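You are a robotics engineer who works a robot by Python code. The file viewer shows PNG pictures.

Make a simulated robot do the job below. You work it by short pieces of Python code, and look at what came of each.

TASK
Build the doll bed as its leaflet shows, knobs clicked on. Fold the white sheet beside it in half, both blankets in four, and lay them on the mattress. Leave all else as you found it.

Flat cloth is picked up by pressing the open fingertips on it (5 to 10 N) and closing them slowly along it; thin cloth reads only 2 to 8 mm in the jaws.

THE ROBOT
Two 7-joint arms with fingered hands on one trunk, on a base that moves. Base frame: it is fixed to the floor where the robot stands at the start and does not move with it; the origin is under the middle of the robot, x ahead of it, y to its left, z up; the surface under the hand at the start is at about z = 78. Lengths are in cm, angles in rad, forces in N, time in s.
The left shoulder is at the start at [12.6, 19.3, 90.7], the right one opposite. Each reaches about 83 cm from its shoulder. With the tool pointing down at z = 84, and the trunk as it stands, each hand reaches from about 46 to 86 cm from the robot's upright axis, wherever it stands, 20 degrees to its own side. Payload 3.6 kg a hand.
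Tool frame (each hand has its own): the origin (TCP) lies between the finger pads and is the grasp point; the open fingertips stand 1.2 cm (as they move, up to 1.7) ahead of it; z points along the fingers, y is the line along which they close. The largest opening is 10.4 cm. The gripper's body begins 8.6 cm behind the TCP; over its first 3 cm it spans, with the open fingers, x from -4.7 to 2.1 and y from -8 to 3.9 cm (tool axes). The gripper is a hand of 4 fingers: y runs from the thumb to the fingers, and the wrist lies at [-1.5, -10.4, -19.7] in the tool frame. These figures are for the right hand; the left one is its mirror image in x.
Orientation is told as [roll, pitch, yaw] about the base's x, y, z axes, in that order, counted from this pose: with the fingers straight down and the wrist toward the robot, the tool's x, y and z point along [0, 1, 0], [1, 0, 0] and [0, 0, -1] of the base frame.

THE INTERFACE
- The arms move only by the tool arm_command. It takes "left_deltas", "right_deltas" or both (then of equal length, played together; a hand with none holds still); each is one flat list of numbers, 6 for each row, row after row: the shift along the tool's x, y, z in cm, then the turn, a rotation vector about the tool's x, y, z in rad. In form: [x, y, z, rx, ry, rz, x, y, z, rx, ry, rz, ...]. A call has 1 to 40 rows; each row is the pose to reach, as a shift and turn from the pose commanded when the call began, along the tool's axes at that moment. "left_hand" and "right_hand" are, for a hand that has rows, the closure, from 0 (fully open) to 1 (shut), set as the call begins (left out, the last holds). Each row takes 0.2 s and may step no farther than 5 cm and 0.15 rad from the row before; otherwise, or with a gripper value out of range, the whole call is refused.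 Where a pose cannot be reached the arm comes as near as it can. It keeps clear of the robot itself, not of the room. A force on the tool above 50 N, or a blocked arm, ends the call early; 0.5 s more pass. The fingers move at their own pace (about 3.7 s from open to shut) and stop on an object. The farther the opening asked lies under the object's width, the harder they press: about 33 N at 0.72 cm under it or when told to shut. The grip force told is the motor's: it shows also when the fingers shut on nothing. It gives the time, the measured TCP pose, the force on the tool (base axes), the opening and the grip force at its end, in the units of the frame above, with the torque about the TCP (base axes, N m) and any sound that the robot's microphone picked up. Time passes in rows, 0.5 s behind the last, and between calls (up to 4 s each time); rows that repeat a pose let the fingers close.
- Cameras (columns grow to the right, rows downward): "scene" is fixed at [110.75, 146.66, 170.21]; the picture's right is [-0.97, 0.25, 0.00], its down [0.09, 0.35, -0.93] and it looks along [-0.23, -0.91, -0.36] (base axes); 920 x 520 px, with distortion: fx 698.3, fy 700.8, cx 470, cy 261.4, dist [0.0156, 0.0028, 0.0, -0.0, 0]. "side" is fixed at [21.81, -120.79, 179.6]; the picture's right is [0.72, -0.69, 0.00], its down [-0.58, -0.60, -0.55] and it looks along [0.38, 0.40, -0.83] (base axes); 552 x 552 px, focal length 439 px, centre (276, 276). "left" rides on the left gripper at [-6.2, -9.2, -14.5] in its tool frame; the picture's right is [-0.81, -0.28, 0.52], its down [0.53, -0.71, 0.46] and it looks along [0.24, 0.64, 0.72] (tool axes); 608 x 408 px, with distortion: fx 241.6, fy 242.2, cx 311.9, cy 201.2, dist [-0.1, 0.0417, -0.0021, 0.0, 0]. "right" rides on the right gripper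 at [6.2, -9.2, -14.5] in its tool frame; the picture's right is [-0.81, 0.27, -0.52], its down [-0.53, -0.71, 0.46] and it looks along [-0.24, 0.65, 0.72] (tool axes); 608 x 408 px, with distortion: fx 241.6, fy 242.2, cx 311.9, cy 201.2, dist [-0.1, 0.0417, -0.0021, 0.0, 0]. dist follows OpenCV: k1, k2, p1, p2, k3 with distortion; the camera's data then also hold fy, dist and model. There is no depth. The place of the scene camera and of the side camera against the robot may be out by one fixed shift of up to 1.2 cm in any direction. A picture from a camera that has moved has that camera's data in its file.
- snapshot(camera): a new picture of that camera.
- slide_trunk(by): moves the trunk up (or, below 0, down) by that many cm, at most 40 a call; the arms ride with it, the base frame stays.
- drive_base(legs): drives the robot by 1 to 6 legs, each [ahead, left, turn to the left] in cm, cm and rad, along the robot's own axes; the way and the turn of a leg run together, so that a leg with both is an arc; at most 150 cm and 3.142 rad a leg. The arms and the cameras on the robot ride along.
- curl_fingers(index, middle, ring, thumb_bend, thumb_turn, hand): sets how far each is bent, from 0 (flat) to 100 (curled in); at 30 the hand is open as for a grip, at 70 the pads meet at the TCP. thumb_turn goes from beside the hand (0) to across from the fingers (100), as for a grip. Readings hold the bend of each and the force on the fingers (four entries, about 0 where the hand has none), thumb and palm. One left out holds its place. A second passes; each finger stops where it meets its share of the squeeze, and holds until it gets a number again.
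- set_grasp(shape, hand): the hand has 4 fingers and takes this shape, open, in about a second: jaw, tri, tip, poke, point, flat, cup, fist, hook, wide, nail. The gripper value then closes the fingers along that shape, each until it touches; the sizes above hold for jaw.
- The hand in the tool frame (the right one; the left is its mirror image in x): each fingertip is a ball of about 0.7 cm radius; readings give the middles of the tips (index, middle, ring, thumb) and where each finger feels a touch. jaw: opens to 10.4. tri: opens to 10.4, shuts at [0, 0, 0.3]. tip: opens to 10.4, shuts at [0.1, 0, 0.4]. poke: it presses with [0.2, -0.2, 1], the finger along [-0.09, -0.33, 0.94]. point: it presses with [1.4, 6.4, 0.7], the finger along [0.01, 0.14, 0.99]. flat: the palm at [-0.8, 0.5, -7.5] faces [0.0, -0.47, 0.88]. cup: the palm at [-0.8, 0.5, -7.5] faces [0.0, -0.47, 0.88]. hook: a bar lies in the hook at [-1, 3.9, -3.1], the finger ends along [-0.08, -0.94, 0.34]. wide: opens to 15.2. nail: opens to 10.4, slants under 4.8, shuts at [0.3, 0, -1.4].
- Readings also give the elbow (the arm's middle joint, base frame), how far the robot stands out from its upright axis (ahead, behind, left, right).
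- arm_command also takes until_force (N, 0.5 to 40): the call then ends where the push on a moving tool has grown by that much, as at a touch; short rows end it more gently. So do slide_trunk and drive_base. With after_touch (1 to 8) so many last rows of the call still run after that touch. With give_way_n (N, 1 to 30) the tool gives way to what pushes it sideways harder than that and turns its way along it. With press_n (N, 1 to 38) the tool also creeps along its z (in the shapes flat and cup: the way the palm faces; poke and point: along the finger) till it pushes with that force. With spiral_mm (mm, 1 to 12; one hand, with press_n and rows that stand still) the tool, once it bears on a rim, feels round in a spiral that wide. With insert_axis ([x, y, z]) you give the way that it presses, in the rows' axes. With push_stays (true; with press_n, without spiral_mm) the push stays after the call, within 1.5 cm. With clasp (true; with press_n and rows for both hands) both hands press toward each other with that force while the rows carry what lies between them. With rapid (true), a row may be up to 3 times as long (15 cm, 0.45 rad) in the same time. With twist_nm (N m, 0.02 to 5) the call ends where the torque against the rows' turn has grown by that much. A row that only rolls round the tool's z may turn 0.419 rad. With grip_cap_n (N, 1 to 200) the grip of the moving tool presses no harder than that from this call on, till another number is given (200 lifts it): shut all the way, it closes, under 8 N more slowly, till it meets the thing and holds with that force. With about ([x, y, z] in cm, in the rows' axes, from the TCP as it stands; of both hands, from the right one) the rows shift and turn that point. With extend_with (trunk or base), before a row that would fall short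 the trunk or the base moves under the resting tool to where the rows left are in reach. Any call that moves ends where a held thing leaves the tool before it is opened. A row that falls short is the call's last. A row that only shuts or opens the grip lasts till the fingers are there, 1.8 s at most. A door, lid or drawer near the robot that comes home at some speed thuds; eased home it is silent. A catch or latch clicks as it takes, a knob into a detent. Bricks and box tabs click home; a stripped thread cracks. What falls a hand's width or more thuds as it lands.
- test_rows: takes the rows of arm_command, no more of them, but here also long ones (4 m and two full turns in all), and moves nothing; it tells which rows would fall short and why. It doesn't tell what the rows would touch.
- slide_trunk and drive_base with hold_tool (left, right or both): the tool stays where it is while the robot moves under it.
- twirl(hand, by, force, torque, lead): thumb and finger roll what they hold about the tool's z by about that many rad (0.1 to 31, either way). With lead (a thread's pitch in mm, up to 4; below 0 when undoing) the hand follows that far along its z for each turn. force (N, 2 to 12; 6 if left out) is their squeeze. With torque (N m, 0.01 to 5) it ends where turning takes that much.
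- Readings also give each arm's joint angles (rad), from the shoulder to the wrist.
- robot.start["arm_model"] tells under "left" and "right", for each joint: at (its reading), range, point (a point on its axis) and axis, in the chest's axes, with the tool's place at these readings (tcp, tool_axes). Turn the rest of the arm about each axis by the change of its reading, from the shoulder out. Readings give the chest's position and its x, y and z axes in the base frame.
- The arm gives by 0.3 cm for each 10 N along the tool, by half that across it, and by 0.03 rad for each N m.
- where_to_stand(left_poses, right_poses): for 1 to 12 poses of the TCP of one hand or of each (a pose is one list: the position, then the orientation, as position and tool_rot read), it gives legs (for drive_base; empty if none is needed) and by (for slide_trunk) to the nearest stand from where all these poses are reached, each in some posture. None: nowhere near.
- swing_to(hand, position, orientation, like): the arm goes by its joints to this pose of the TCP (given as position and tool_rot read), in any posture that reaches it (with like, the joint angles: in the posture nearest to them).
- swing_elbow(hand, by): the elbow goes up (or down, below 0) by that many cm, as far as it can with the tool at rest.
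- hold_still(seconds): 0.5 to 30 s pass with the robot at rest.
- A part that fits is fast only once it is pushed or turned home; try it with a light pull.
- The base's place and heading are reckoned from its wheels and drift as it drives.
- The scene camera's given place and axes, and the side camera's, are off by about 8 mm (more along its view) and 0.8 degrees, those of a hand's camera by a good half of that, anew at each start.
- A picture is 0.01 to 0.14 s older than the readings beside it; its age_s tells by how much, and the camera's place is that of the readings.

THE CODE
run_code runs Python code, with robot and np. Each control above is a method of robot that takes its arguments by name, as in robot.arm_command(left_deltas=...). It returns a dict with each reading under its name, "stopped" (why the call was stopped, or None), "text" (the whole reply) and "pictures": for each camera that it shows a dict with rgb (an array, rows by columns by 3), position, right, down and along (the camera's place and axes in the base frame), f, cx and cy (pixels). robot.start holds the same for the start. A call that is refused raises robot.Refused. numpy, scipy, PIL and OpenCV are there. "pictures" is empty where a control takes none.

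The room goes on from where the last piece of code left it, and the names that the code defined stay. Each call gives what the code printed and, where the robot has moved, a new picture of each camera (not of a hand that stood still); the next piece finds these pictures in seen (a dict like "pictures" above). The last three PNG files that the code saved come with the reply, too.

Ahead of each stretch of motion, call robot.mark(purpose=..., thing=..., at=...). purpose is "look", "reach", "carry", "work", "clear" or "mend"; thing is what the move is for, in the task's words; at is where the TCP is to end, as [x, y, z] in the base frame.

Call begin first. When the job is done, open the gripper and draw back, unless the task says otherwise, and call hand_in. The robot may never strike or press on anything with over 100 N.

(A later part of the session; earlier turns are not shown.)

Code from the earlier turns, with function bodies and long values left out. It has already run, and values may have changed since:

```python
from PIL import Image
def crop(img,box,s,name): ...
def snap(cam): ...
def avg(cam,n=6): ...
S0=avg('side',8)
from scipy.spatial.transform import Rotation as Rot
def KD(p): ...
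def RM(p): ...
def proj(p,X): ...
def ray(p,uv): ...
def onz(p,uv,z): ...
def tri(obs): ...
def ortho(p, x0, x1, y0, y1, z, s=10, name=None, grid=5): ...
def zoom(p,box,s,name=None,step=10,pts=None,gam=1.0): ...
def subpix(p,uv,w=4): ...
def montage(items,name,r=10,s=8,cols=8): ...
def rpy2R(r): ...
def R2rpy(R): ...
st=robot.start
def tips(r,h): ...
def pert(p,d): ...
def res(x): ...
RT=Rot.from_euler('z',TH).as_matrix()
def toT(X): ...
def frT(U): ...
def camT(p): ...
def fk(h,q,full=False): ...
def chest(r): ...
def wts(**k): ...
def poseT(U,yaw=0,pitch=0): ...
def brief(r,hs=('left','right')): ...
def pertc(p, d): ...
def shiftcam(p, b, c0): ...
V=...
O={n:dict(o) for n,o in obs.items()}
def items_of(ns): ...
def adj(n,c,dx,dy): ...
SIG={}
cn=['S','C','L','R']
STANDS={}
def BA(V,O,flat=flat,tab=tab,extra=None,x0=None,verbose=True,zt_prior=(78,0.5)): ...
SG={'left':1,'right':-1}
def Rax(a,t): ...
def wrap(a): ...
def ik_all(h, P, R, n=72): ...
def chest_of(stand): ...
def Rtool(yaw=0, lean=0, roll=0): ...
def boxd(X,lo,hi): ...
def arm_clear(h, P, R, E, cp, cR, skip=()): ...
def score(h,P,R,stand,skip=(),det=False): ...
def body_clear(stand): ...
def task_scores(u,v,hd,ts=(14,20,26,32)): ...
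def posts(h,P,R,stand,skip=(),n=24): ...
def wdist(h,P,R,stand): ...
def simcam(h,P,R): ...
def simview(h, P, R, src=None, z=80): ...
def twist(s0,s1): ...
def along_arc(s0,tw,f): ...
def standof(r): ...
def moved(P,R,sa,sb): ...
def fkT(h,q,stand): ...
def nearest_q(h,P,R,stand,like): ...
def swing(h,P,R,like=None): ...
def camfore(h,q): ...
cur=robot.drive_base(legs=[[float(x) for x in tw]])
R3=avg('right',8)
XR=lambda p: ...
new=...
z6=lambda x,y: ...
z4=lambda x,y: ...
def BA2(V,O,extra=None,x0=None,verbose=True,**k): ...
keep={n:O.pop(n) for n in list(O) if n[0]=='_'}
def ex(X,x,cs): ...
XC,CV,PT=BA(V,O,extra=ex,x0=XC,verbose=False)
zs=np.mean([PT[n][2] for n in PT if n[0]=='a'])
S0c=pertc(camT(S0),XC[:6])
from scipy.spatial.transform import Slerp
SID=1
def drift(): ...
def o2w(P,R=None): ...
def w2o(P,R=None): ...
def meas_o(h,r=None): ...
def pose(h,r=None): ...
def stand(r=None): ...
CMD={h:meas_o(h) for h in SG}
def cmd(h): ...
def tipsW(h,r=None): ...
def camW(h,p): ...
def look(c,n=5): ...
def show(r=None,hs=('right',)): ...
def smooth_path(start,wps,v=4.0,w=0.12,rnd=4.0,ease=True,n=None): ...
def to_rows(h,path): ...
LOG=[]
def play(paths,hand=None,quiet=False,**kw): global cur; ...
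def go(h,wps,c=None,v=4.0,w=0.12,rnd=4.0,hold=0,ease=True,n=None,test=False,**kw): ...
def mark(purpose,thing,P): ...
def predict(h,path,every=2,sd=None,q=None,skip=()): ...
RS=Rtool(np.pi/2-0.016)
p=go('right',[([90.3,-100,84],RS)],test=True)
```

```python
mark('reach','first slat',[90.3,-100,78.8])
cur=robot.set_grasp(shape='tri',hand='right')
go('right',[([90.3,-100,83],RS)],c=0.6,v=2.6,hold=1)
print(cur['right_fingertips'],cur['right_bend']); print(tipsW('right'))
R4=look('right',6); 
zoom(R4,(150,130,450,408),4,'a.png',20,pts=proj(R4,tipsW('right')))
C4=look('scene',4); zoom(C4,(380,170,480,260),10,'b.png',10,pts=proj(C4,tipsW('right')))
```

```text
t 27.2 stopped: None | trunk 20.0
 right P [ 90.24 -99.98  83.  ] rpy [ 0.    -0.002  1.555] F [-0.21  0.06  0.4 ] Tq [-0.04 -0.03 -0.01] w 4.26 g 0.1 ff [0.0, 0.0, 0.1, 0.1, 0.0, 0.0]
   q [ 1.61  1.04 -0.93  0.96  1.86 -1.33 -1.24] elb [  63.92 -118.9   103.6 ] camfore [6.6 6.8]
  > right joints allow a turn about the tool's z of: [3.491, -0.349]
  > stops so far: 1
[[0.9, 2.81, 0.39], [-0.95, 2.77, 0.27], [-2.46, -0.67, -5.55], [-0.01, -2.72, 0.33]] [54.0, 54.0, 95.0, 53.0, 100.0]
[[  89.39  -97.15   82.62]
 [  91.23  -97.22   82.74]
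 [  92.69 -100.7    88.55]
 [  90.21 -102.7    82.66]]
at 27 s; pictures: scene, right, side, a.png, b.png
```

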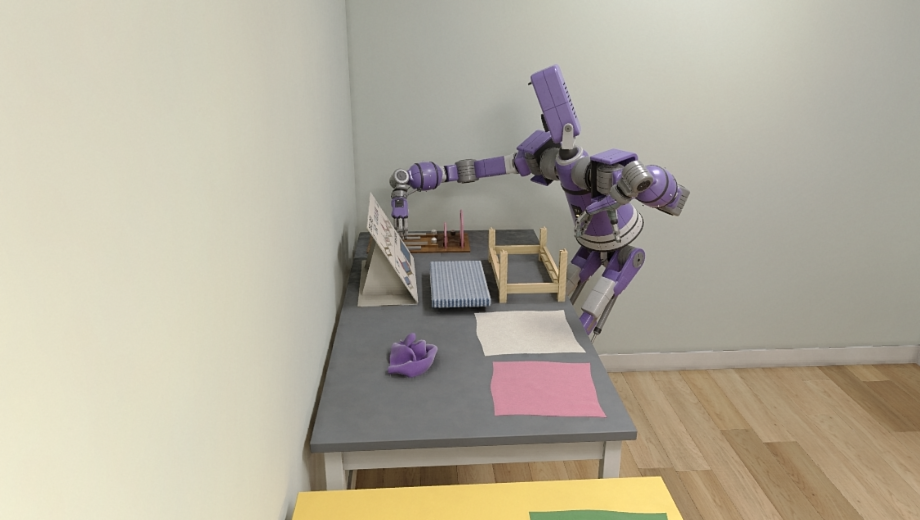

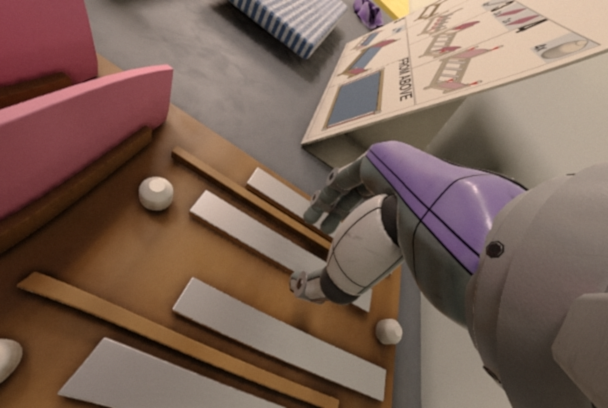

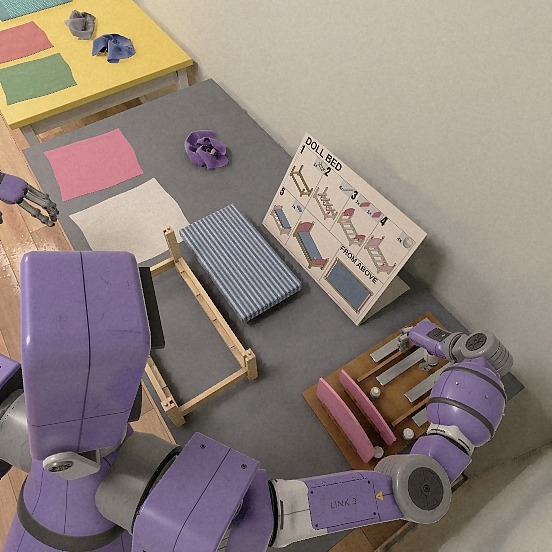

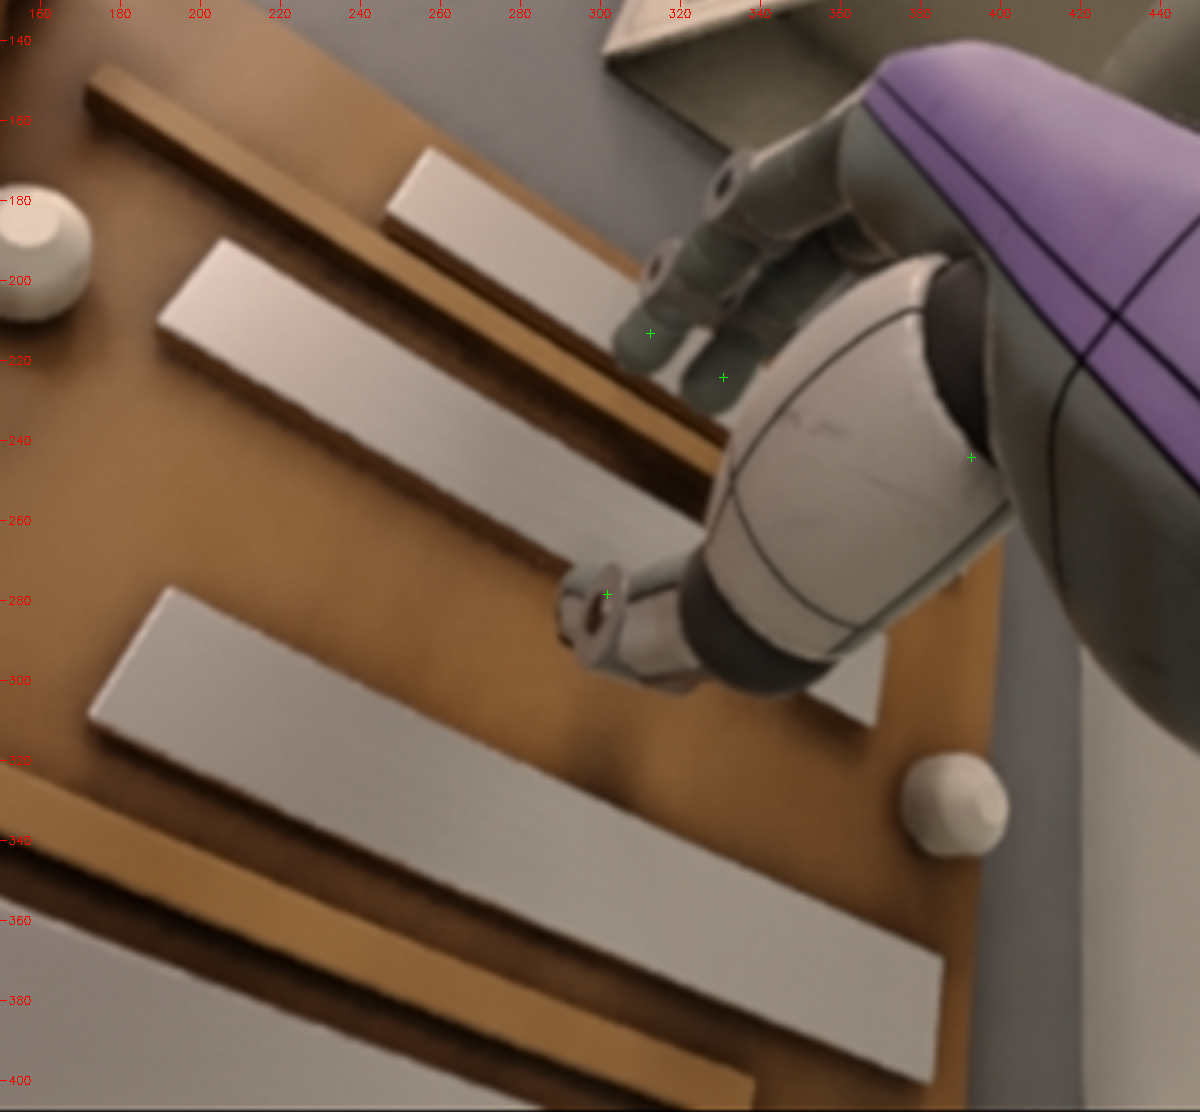

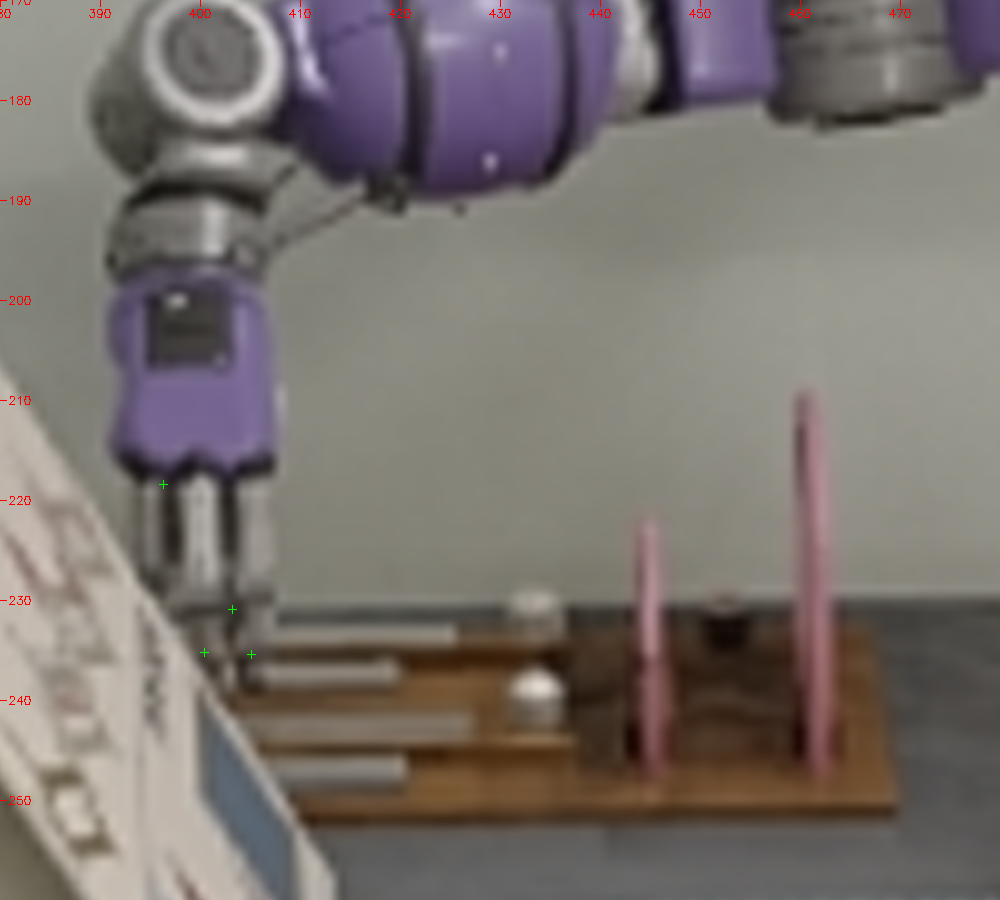

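```python
V['R4']=('R',camT(R4['raw']),1)
z=lambda x,y:(150+x/4,130+y/4)
for n in list(keep): O[n[1:]]=keep[n]
O['a1NL']['R4']=z(431,146);O['a1NR']['R4']=z(384,207);O['a2NL']['R4']=z(222,236);O['a2NR']['R4']=z(156,319);O['a2FR']['R4']=z(877,728)
O['a3NL']['R4']=z(169,584);O['a3NR']['R4']=z(87,714)
O['a3FL']={'S':z6(972,315),'R4':z(945,959)};O['a3FR']={'S':z6(1014,361),'R4':z(933,1085)}
O['a4NL']={'S':z6(667,707),'R4':(105,337.5)};O['a4NR']={'S':z6(712,757),'R4':(58,394)}
O['lBR']['R4']=z(602,53); O['r1N']['R4']=z(96,76); O['r2N']['R4']=(26,279); O['k1']['R4']=z(27,216); O['k0']['R4']=z(983,808)
O['fTL']['R4']=(169,66)
for n in('a1FL','a1FR','a2FL','r1F','yBL'): keep[n]=O.pop(n)
montage([(n+' '+c,V[c][1],uv) for n in O for c,uv in O[n].items() if c=='R4'],'a.png',cols=8)
XC,CV,PT=BA(V,O,extra=ex,x0=XC,verbose=False)
for n in PT:
    if n[0] in 'arkyf': print(n,PT[n],{c:np.round(proj(CV[c],PT[n])[0]-uv,1) for c,uv in O[n].items()})
zs=np.mean([PT[n][2] for n in PT if n[0]=='a'])
Image.fromarray(np.hstack([ortho(CV['R4'],74,106,-115,-89,zs,25,grid=2),ortho(CV['R4'],74,106,-115,-89,79.3,25,grid=2)])).save('b.png')
```

```text
cost 80.0 ztable 77.47
S [-0.7   0.93  0.28] [-0.48 -0.15  0.08]
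C [0.38 0.5  0.06] [ 0.36 -0.01 -0.24]
L [ 0.01 -0.26 -0.27] [-0.39  0.02 -0.3 ]
R [-0.21 -0.1  -0.39] [-0.21 -0.01 -0.23]
stand 1 [-0.25  1.72] -0.0018
yFL [ 64.43 -90.98  78.1 ] {'S': array([-0.,  0.]), 'C': array([-0., -0.])}
yFR [  64.08 -113.07   78.22] {'S': array([ 0.1, -0. ]), 'C': array([ 0.2, -0.2]), 'R1': array([-0.2,  0. ])}
fTL [ 73.89 -93.27  83.9 ] {'S': array([0.3, 0.6]), 'C': array([0.1, 2.9]), 'R1': array([0.5, 0.7]), 'R3': array([-0.3,  0.1]), 'R4': array([ 0.5, -0.3])}
a1NL [ 83.54 -92.81  79.1 ] {'S': array([ 0. , -0.1]), 'R3': array([ 0.6, -0.2]), 'R4': array([-0.4,  0.2])}
a1NR [ 83.42 -95.11  79.09] {'S': array([-0.4,  0.1]), 'R3': array([-0.1,  0.3]), 'R4': array([ 0.2, -0.1])}
a2NL [ 80.94 -98.02  79.09] {'S': array([-0.1, -0.4]), 'R3': array([0. , 0.1]), 'R4': array([-0.1,  0. ])}
a2NR [  80.91 -100.36   79.09] {'S': array([-0.2, -0.1]), 'R3': array([0. , 0.4]), 'R4': array([ 0. , -0.1])}
a3NL [  83.75 -104.62   79.09] {'S': array([-0.1, -0.7]), 'R3': array([0.3, 0. ]), 'R4': array([-0.3,  0.1])}
a3NR [  83.72 -106.98   79.09] {'S': array([-0.2, -0.2]), 'R3': array([ 0.3, -0.1]), 'R4': array([-0.2,  0.1])}
r1N [ 76.89 -96.24  79.12] {'S': array([-0.1,  1. ]), 'R3': array([-0.,  0.]), 'R4': array([ 0.3, -0.1])}
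r2N [  76.68 -108.32   79.3 ] {'S': array([0.4, 0.6]), 'R3': array([-0.6,  0.5]), 'R4': array([ 0.3, -0.4])}
k1 [  78.34 -100.65   80.66] {'S': array([ 0.1, -0.1]), 'R3': array([ 0. , -0.4]), 'C': array([-0.4, -0.3]), 'R4': array([-0.1,  0.2])}
a2FR [  99.64 -100.76   79.1 ] {'S': array([0. , 0.2]), 'R3': array([ 0.3, -0.3]), 'R4': array([-0.1,  0.1])}
k0 [ 102.36 -101.7    80.02] {'S': array([1.1, 0.5]), 'R3': array([0.6, 0.7]), 'R4': array([-0.4, -0.8])}
a3FL [ 102.51 -104.99   79.09] {'S': array([-0. ,  0.1]), 'R4': array([ 0., -0.])}
a3FR [ 102.44 -107.38   79.09] {'S': array([0.2, 0.2]), 'R4': array([ 0. , -0.1])}
a4NL [  81.49 -109.55   79.09] {'S': array([ 0.3, -0.5]), 'R4': array([-0.1, -0. ])}
a4NR [  81.44 -111.9    79.09] {'S': array([0.1, 0.1]), 'R4': array([ 0., -0.])}
at 27 s; pictures: a.png, b.png
```

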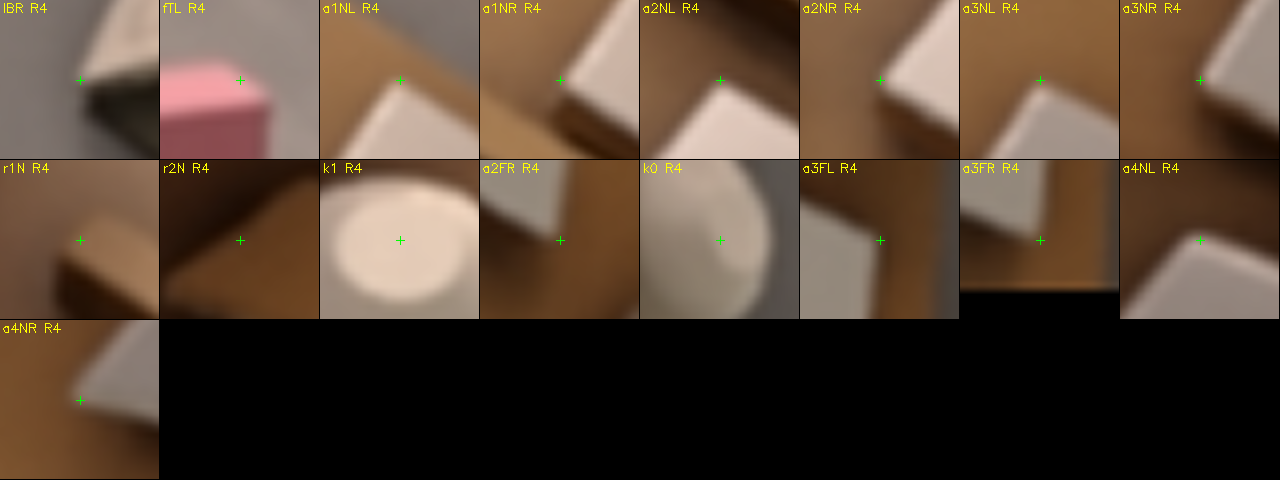

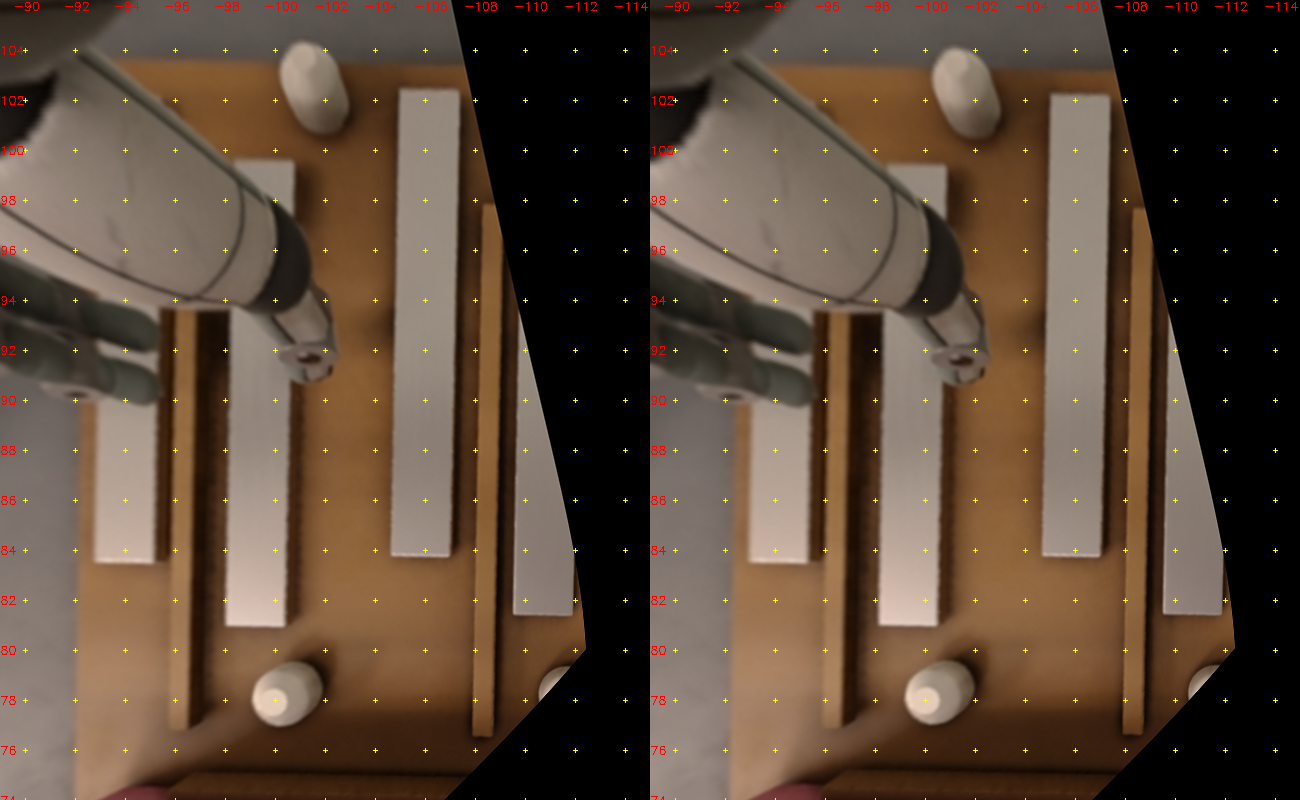

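```python
RS=Rtool(np.pi/2-0.02)
go('right',[([90.3,-100.42,81],RS),([90.3,-100.42,79.0],RS)],v=0.5,rnd=1,until_force=3)
print(tipsW('right'))
Rk=look('right',3); zoom(Rk,(200,130,420,330),5,'a.png',20,pts=proj(Rk,tipsW('right')))
```

```text
t 29.5 stopped: stopped in row 9 (right hand): the force on the tool changed by as much as was asked; the commanded pose now lies on the row's line, as far along as the tool got | trunk 20.0
 right P [  90.27 -100.39   80.55] rpy [ 0.    -0.002  1.555] F [-0.09 -0.63  1.3 ] Tq [-0.01 -0.04 -0.03] w 4.17 g 0.1 ff [0.0, 1.0, 0.0, 0.0, 0.0, 0.0]
   q [ 1.56  1.02 -0.91  0.92  1.87 -1.3  -1.29] elb [  63.75 -118.53  102.6 ] camfore [6.4 6.9]
  > right_touch: [-, [-0.9, 3.4, 0.86], -, -]
  > right joints allow a turn about the tool's z of: [3.491, -0.349]
  > stops so far: 1
  > stopped in row 9 (right hand): the force on the tool changed by as much as was asked; the commanded pose now lies on the row's line, as far along as the tool got
[[  89.41  -97.57   80.17]
 [  91.09  -97.79   80.17]
 [  92.72 -101.11   86.1 ]
 [  90.24 -103.11   80.21]]
at 29 s; pictures: scene, right, side, a.png
```

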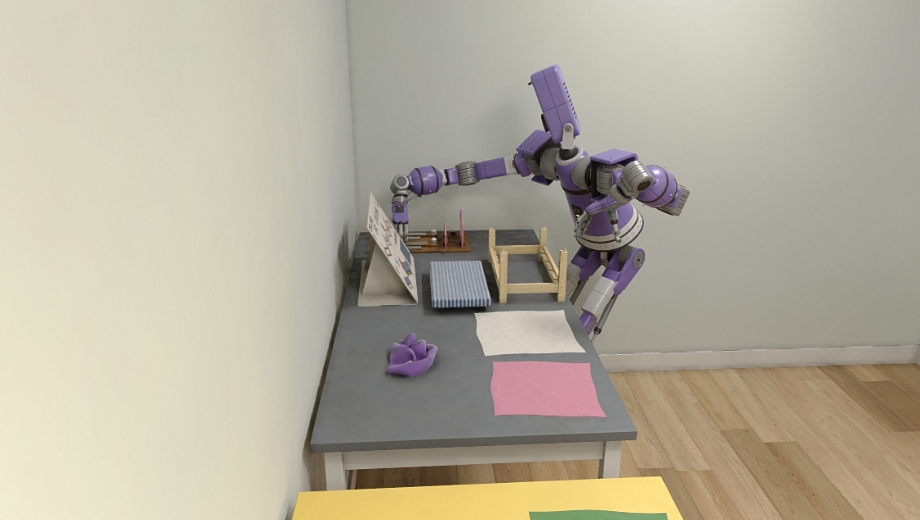

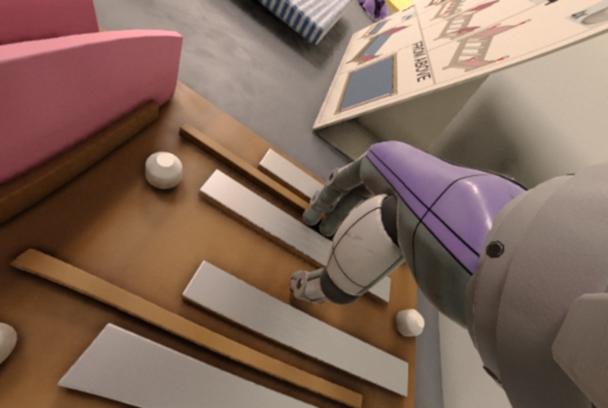

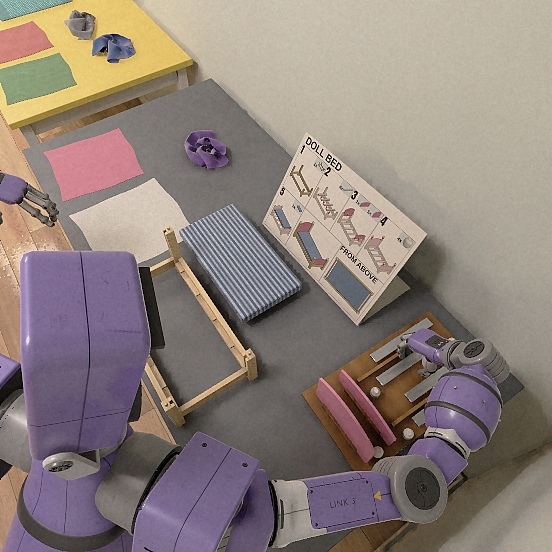

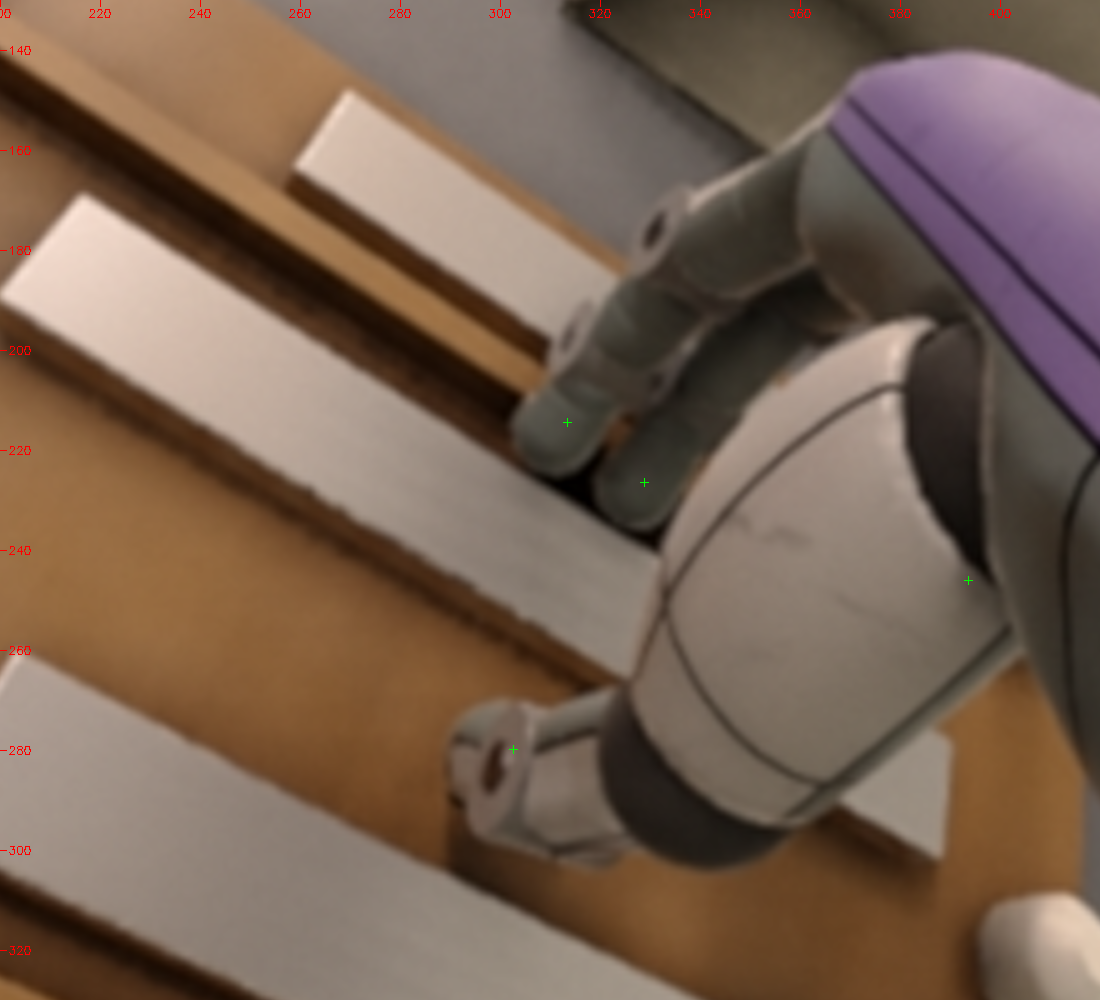

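```python
def ex(X,x,cs):
    z=[X[n][2] for n in X if n[0]=='a']; return list((np.array(z)-np.mean(z))/0.03)+[((X['r1N'][2]+X['r2N'][2])/2-79.69)/0.08]
XC,CV,PT=BA(V,O,extra=ex,x0=XC,verbose=False,zt_prior=(78,0.3))
for n in PT:
    if n[0] in 'arkys': print(n,PT[n])
print(pose('right')[0],tipsW('right'))
```

```text
cost 81.9 ztable 77.80
S [-0.72  0.76  0.09] [-0.47 -0.15  0.08]
C [0.38 0.28 0.07] [ 0.38 -0.01 -0.25]
L [-0.14 -0.38 -0.5 ] [-0.37  0.01 -0.3 ]
R [-0.05 -0.27 -0.63] [-0.23 -0.02 -0.24]
stand 1 [-0.27  1.78] -0.0019
yFL [ 64.4  -90.94  78.46]
yFR [  64.06 -113.02   78.6 ]
sFL [ 37.87 -43.26  95.54]
sBL [ 57.47 -43.33  95.58]
sFR [ 37.67 -80.57  91.17]
sBR [ 57.46 -80.57  91.13]
a1NL [ 83.5  -92.77  79.44]
a1NR [ 83.39 -95.06  79.44]
a2NL [ 80.91 -97.97  79.44]
a2NR [  80.87 -100.31   79.43]
a3NL [  83.71 -104.57   79.44]
a3NR [  83.68 -106.93   79.44]
r1N [ 76.87 -96.23  79.54]
r2N [  76.68 -108.26   79.75]
k1 [  78.31 -100.6    81.  ]
a2FR [  99.6  -100.72   79.44]
k0 [ 102.32 -101.65   80.35]
a3FL [ 102.46 -104.94   79.44]
a3FR [ 102.38 -107.32   79.44]
a4NL [  81.45 -109.5    79.43]
a4NR [  81.41 -111.84   79.44]
[  90.24 -100.34   80.55] [[  89.38  -97.52   80.17]
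 [  91.06  -97.73   80.17]
 [  92.69 -101.06   86.1 ]
 [  90.21 -103.06   80.21]]
at 29 s; pictures: none, as the robot has not moved
```

```python
CMD['right']=meas_o('right')
go('right',[([90.25,-100.5,80.45],RS),([90.25,-100.7,80.0],RS),([90.25,-100.7,79.3],RS)],c=0.68,v=0.22,rnd=0.3,ease=False,until_force=4)
print(tipsW('right'))
Rk=look('right',3); zoom(Rk,(180,130,420,330),5,'a.png',20,pts=proj(Rk,tipsW('right')))
```

```text
t 30.6 stopped: stopped in row 3 (right hand): the force on the tool changed by as much as was asked; the commanded pose now lies on the row's line, as far along as the tool got | trunk 20.0
 right P [  90.29 -100.55   80.34] rpy [ 0.    -0.002  1.545] F [0.1  0.02 0.4 ] Tq [-0.03  0.    0.  ] w 3.18 g 0.0 ff [0.1, 0.0, 0.0, 0.0, 0.0, 0.0]
   q [ 1.55  1.03 -0.91  0.92  1.87 -1.3  -1.29] elb [  63.64 -118.59  102.6 ] camfore [6.4 7. ]
  > right joints allow a turn about the tool's z of: [3.491, -0.349]
  > stops so far: 1
  > stopped in row 3 (right hand): the force on the tool changed by as much as was asked; the commanded pose now lies on the row's line, as far along as the tool got
[[  89.53  -98.23   79.96]
 [  91.25  -98.23   79.95]
 [  92.74 -101.34   85.98]
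 [  90.18 -103.25   80.04]]
at 31 s; pictures: scene, right, side, a.png
```

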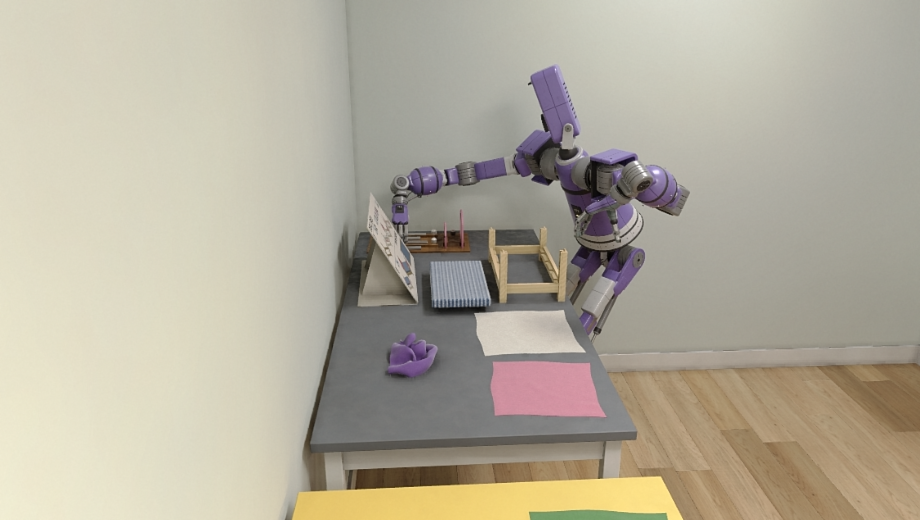

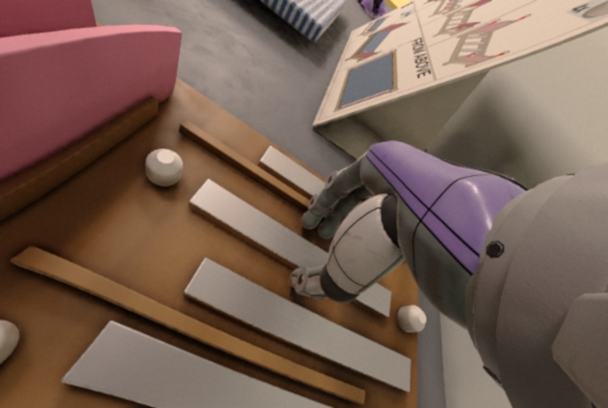

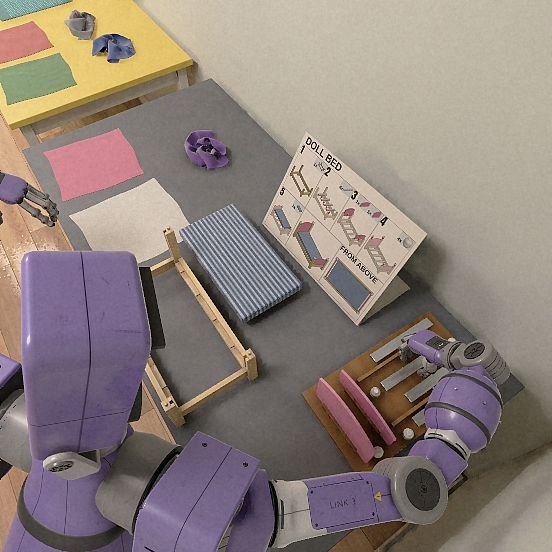

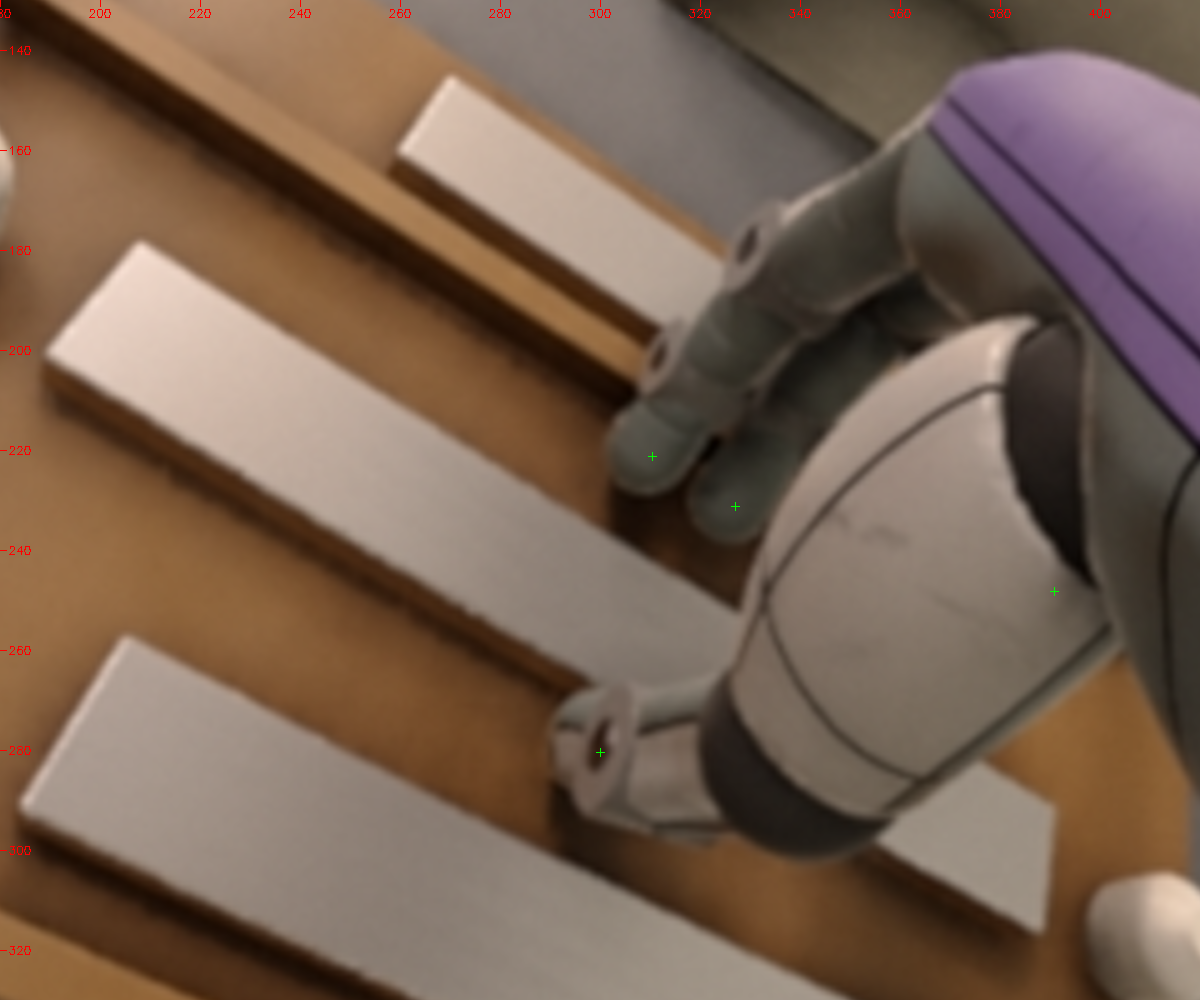

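```python
z=lambda x,y:(180+x/5,130+y/5)
X=onz(Rk,[z(140,240),z(44,354),z(1045,935),z(1057,808)],79.44); print(X,X.mean(0)); a=(X[2]+X[3]-X[0]-X[1])/2; print(np.linalg.norm(a),np.arctan2(a[1],a[0]))
print(onz(Rk,[z(127,634),z(19,804),z(451,74),z(396,151)],79.44))
print(cur['right_bend'],cur['right_fingertips'])
```

```text
[[  80.98  -99.37   79.44]
 [  80.9  -101.73   79.44]
 [  99.57 -102.37   79.44]
 [  99.65 -100.     79.44]] [  90.28 -100.87   79.44]
18.678205406178545 -0.03407174563773273
[[  83.75 -104.56   79.44]
 [  83.68 -106.88   79.44]
 [  83.5   -92.71   79.44]
 [  83.41  -95.1    79.44]]
[57.0, 57.0, 95.0, 56.0, 100.0] [[0.82, 2.3, 0.38], [-0.9, 2.34, 0.39], [-2.47, -0.72, -5.64], [0.04, -2.71, 0.29]]
at 31 s; pictures: none, as the robot has not moved
```

```python
CMD['right']=meas_o('right')
RS=Rtool(np.pi/2-0.034)
go('right',[([90.27,-100.7,79.2],RS)],v=0.25,ease=False,until_force=3)
print(tipsW('right'))
```

```text
t 31.9 stopped: stopped in row 4 (right hand): the force on the tool changed by as much as was asked; the commanded pose now lies on the row's line, as far along as the tool got | trunk 20.0
 right P [  90.27 -100.62   80.04] rpy [ 0.    -0.002  1.545] F [ 0.13 -0.18  1.  ] Tq [ 0.   -0.01  0.  ] w 3.36 g 0.2 ff [0.0, 1.0, 0.0, 0.0, 0.0, 0.0]
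   q [ 1.54  1.02 -0.9   0.92  1.87 -1.29 -1.3 ] elb [  63.64 -118.59  102.4 ] camfore [6.4 7. ]
  > right_touch: [-, [-0.81, 3.59, 0.34], -, -]
  > right joints allow a turn about the tool's z of: [3.491, -0.349]
  > stops so far: 1
  > stopped in row 4 (right hand): the force on the tool changed by as much as was asked; the commanded pose now lies on the row's line, as far along as the tool got
[[  89.51  -98.3    79.66]
 [  91.3   -98.36   79.69]
 [  92.72 -101.42   85.68]
 [  90.26 -103.03   79.72]]
at 32 s; pictures: scene, right, side
```

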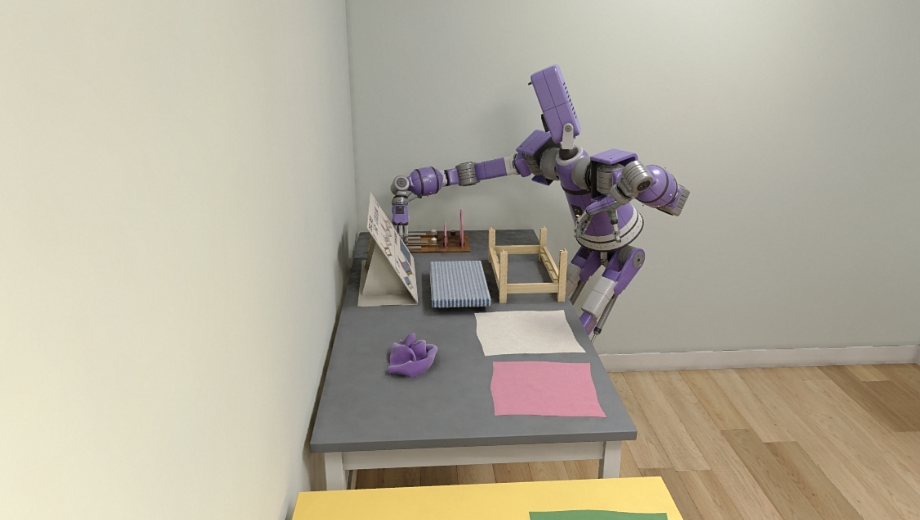

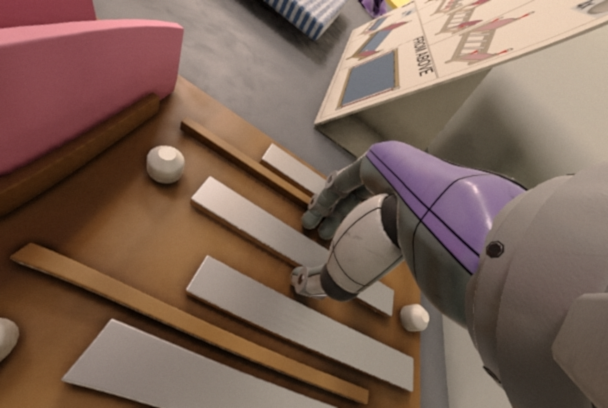

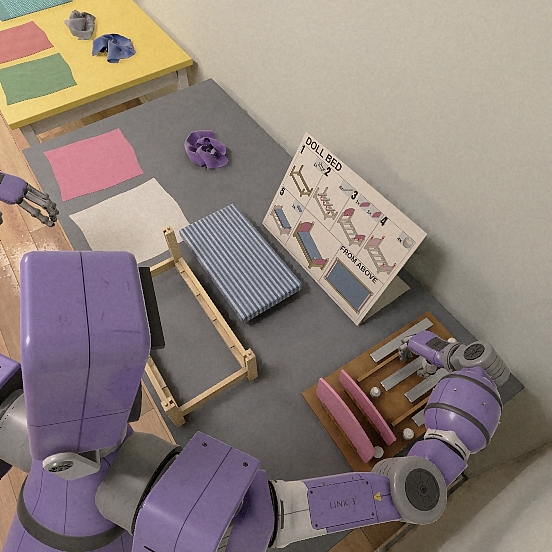

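```python
CMD['right']=meas_o('right')
go('right',[([90.27,-101.1,80.0],RS),([90.27,-101.1,79.2],RS)],c=0.72,v=0.2,rnd=0.2,ease=False,until_force=3)
print(tipsW('right'))
```

```text
t 33.1 stopped: stopped in row 3 (right hand): the force on the tool changed by as much as was asked; the commanded pose now lies on the row's line, as far along as the tool got | trunk 20.0
 right P [  90.25 -100.77   80.02] rpy [-0.     0.005  1.536] F [-0.03  0.2   1.2 ] Tq [-0.07 -0.02 -0.02] w 3.15 g 0.2 ff [0.3, 0.1, 0.0, 0.1, 0.0, 0.1]
   q [ 1.54  1.03 -0.9   0.92  1.86 -1.29 -1.28] elb [  63.56 -118.7   102.5 ] camfore [6.3 7. ]
  > right_touch: [[1.3, 2.28, 1.14], -, -, -]
  > right joints allow a turn about the tool's z of: [3.491, -0.349]
  > stops so far: 1
  > stopped in row 3 (right hand): the force on the tool changed by as much as was asked; the commanded pose now lies on the row's line, as far along as the tool got
[[  89.51  -98.44   79.63]
 [  91.3   -98.51   79.66]
 [  92.69 -101.56   85.53]
 [  90.13 -103.16   79.77]]
at 33 s; pictures: scene, side
```

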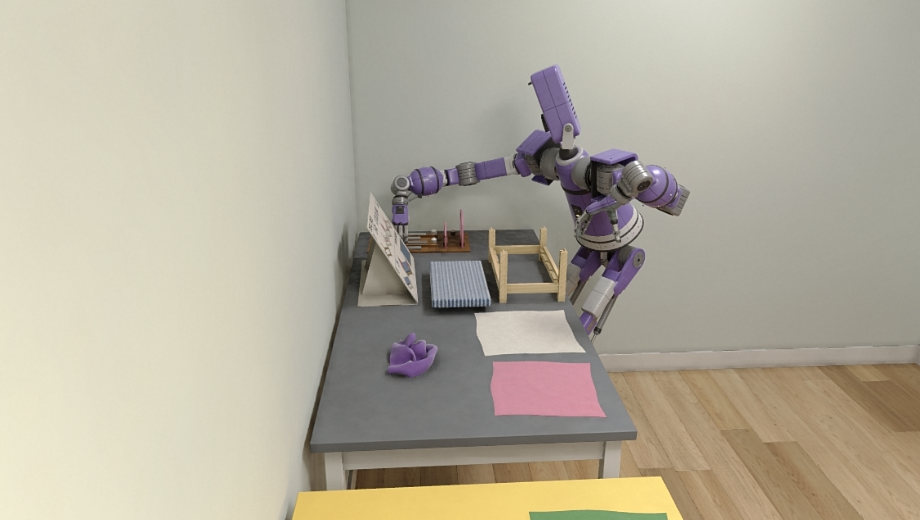

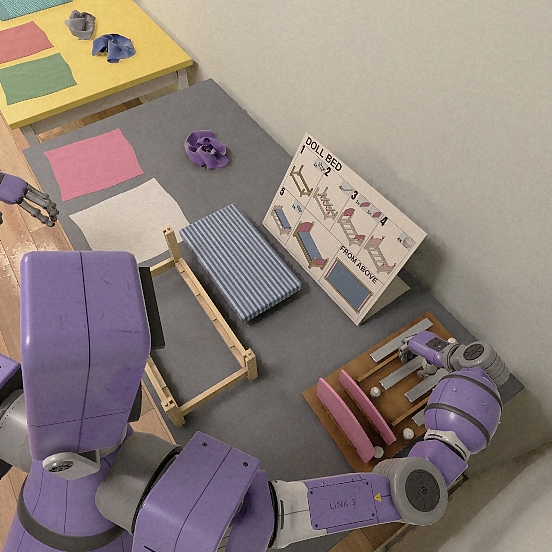

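```python
CMD['right']=meas_o('right')
P,R=cmd('right')
play({'right':[(P,R)]*6},{'right':1.0},press_n=2,grip_cap_n=12)
print(tipsW('right'),cur['right_fingertips'])
Rk=look('right',3); zoom(Rk,(180,130,420,330),5,'a.png',20,pts=proj(Rk,tipsW('right')))
```

```text
t 35.5 stopped: None | trunk 20.0
 right P [  90.26 -100.82   80.45] rpy [-0.     0.005  1.536] F [-0.45  0.23  2.8 ] Tq [-0.03 -0.07 -0.06] w 1.59 g 11.7 ff [3.3, 4.9, 0.1, 0.1, 7.7, 0.0]
   q [ 1.55  1.03 -0.9   0.93  1.86 -1.29 -1.28] elb [  63.57 -118.8   102.6 ] camfore [6.4 7. ]
  > left_mean force: [-0.11, -0.02, 0.29]
  > right_mean force: [-0.55, -0.03, 4.15]
  > right_touch: [[1.05, 1.03, 0.96], [-0.64, 1.02, 1.06], -, [-0.4, -1.33, 1.01]]
  > right joints allow a turn about the tool's z of: [3.491, -0.349]
  > stops so far: 1
[[  89.54  -99.63   80.19]
 [  91.24  -99.56   80.16]
 [  92.74 -101.43   86.97]
 [  90.19 -102.03   80.28]] [[0.76, 1.16, 0.25], [-0.93, 1.29, 0.28], [-2.5, -0.56, -6.52], [0.03, -1.22, 0.18]]
at 36 s; pictures: scene, right, side, a.png
```

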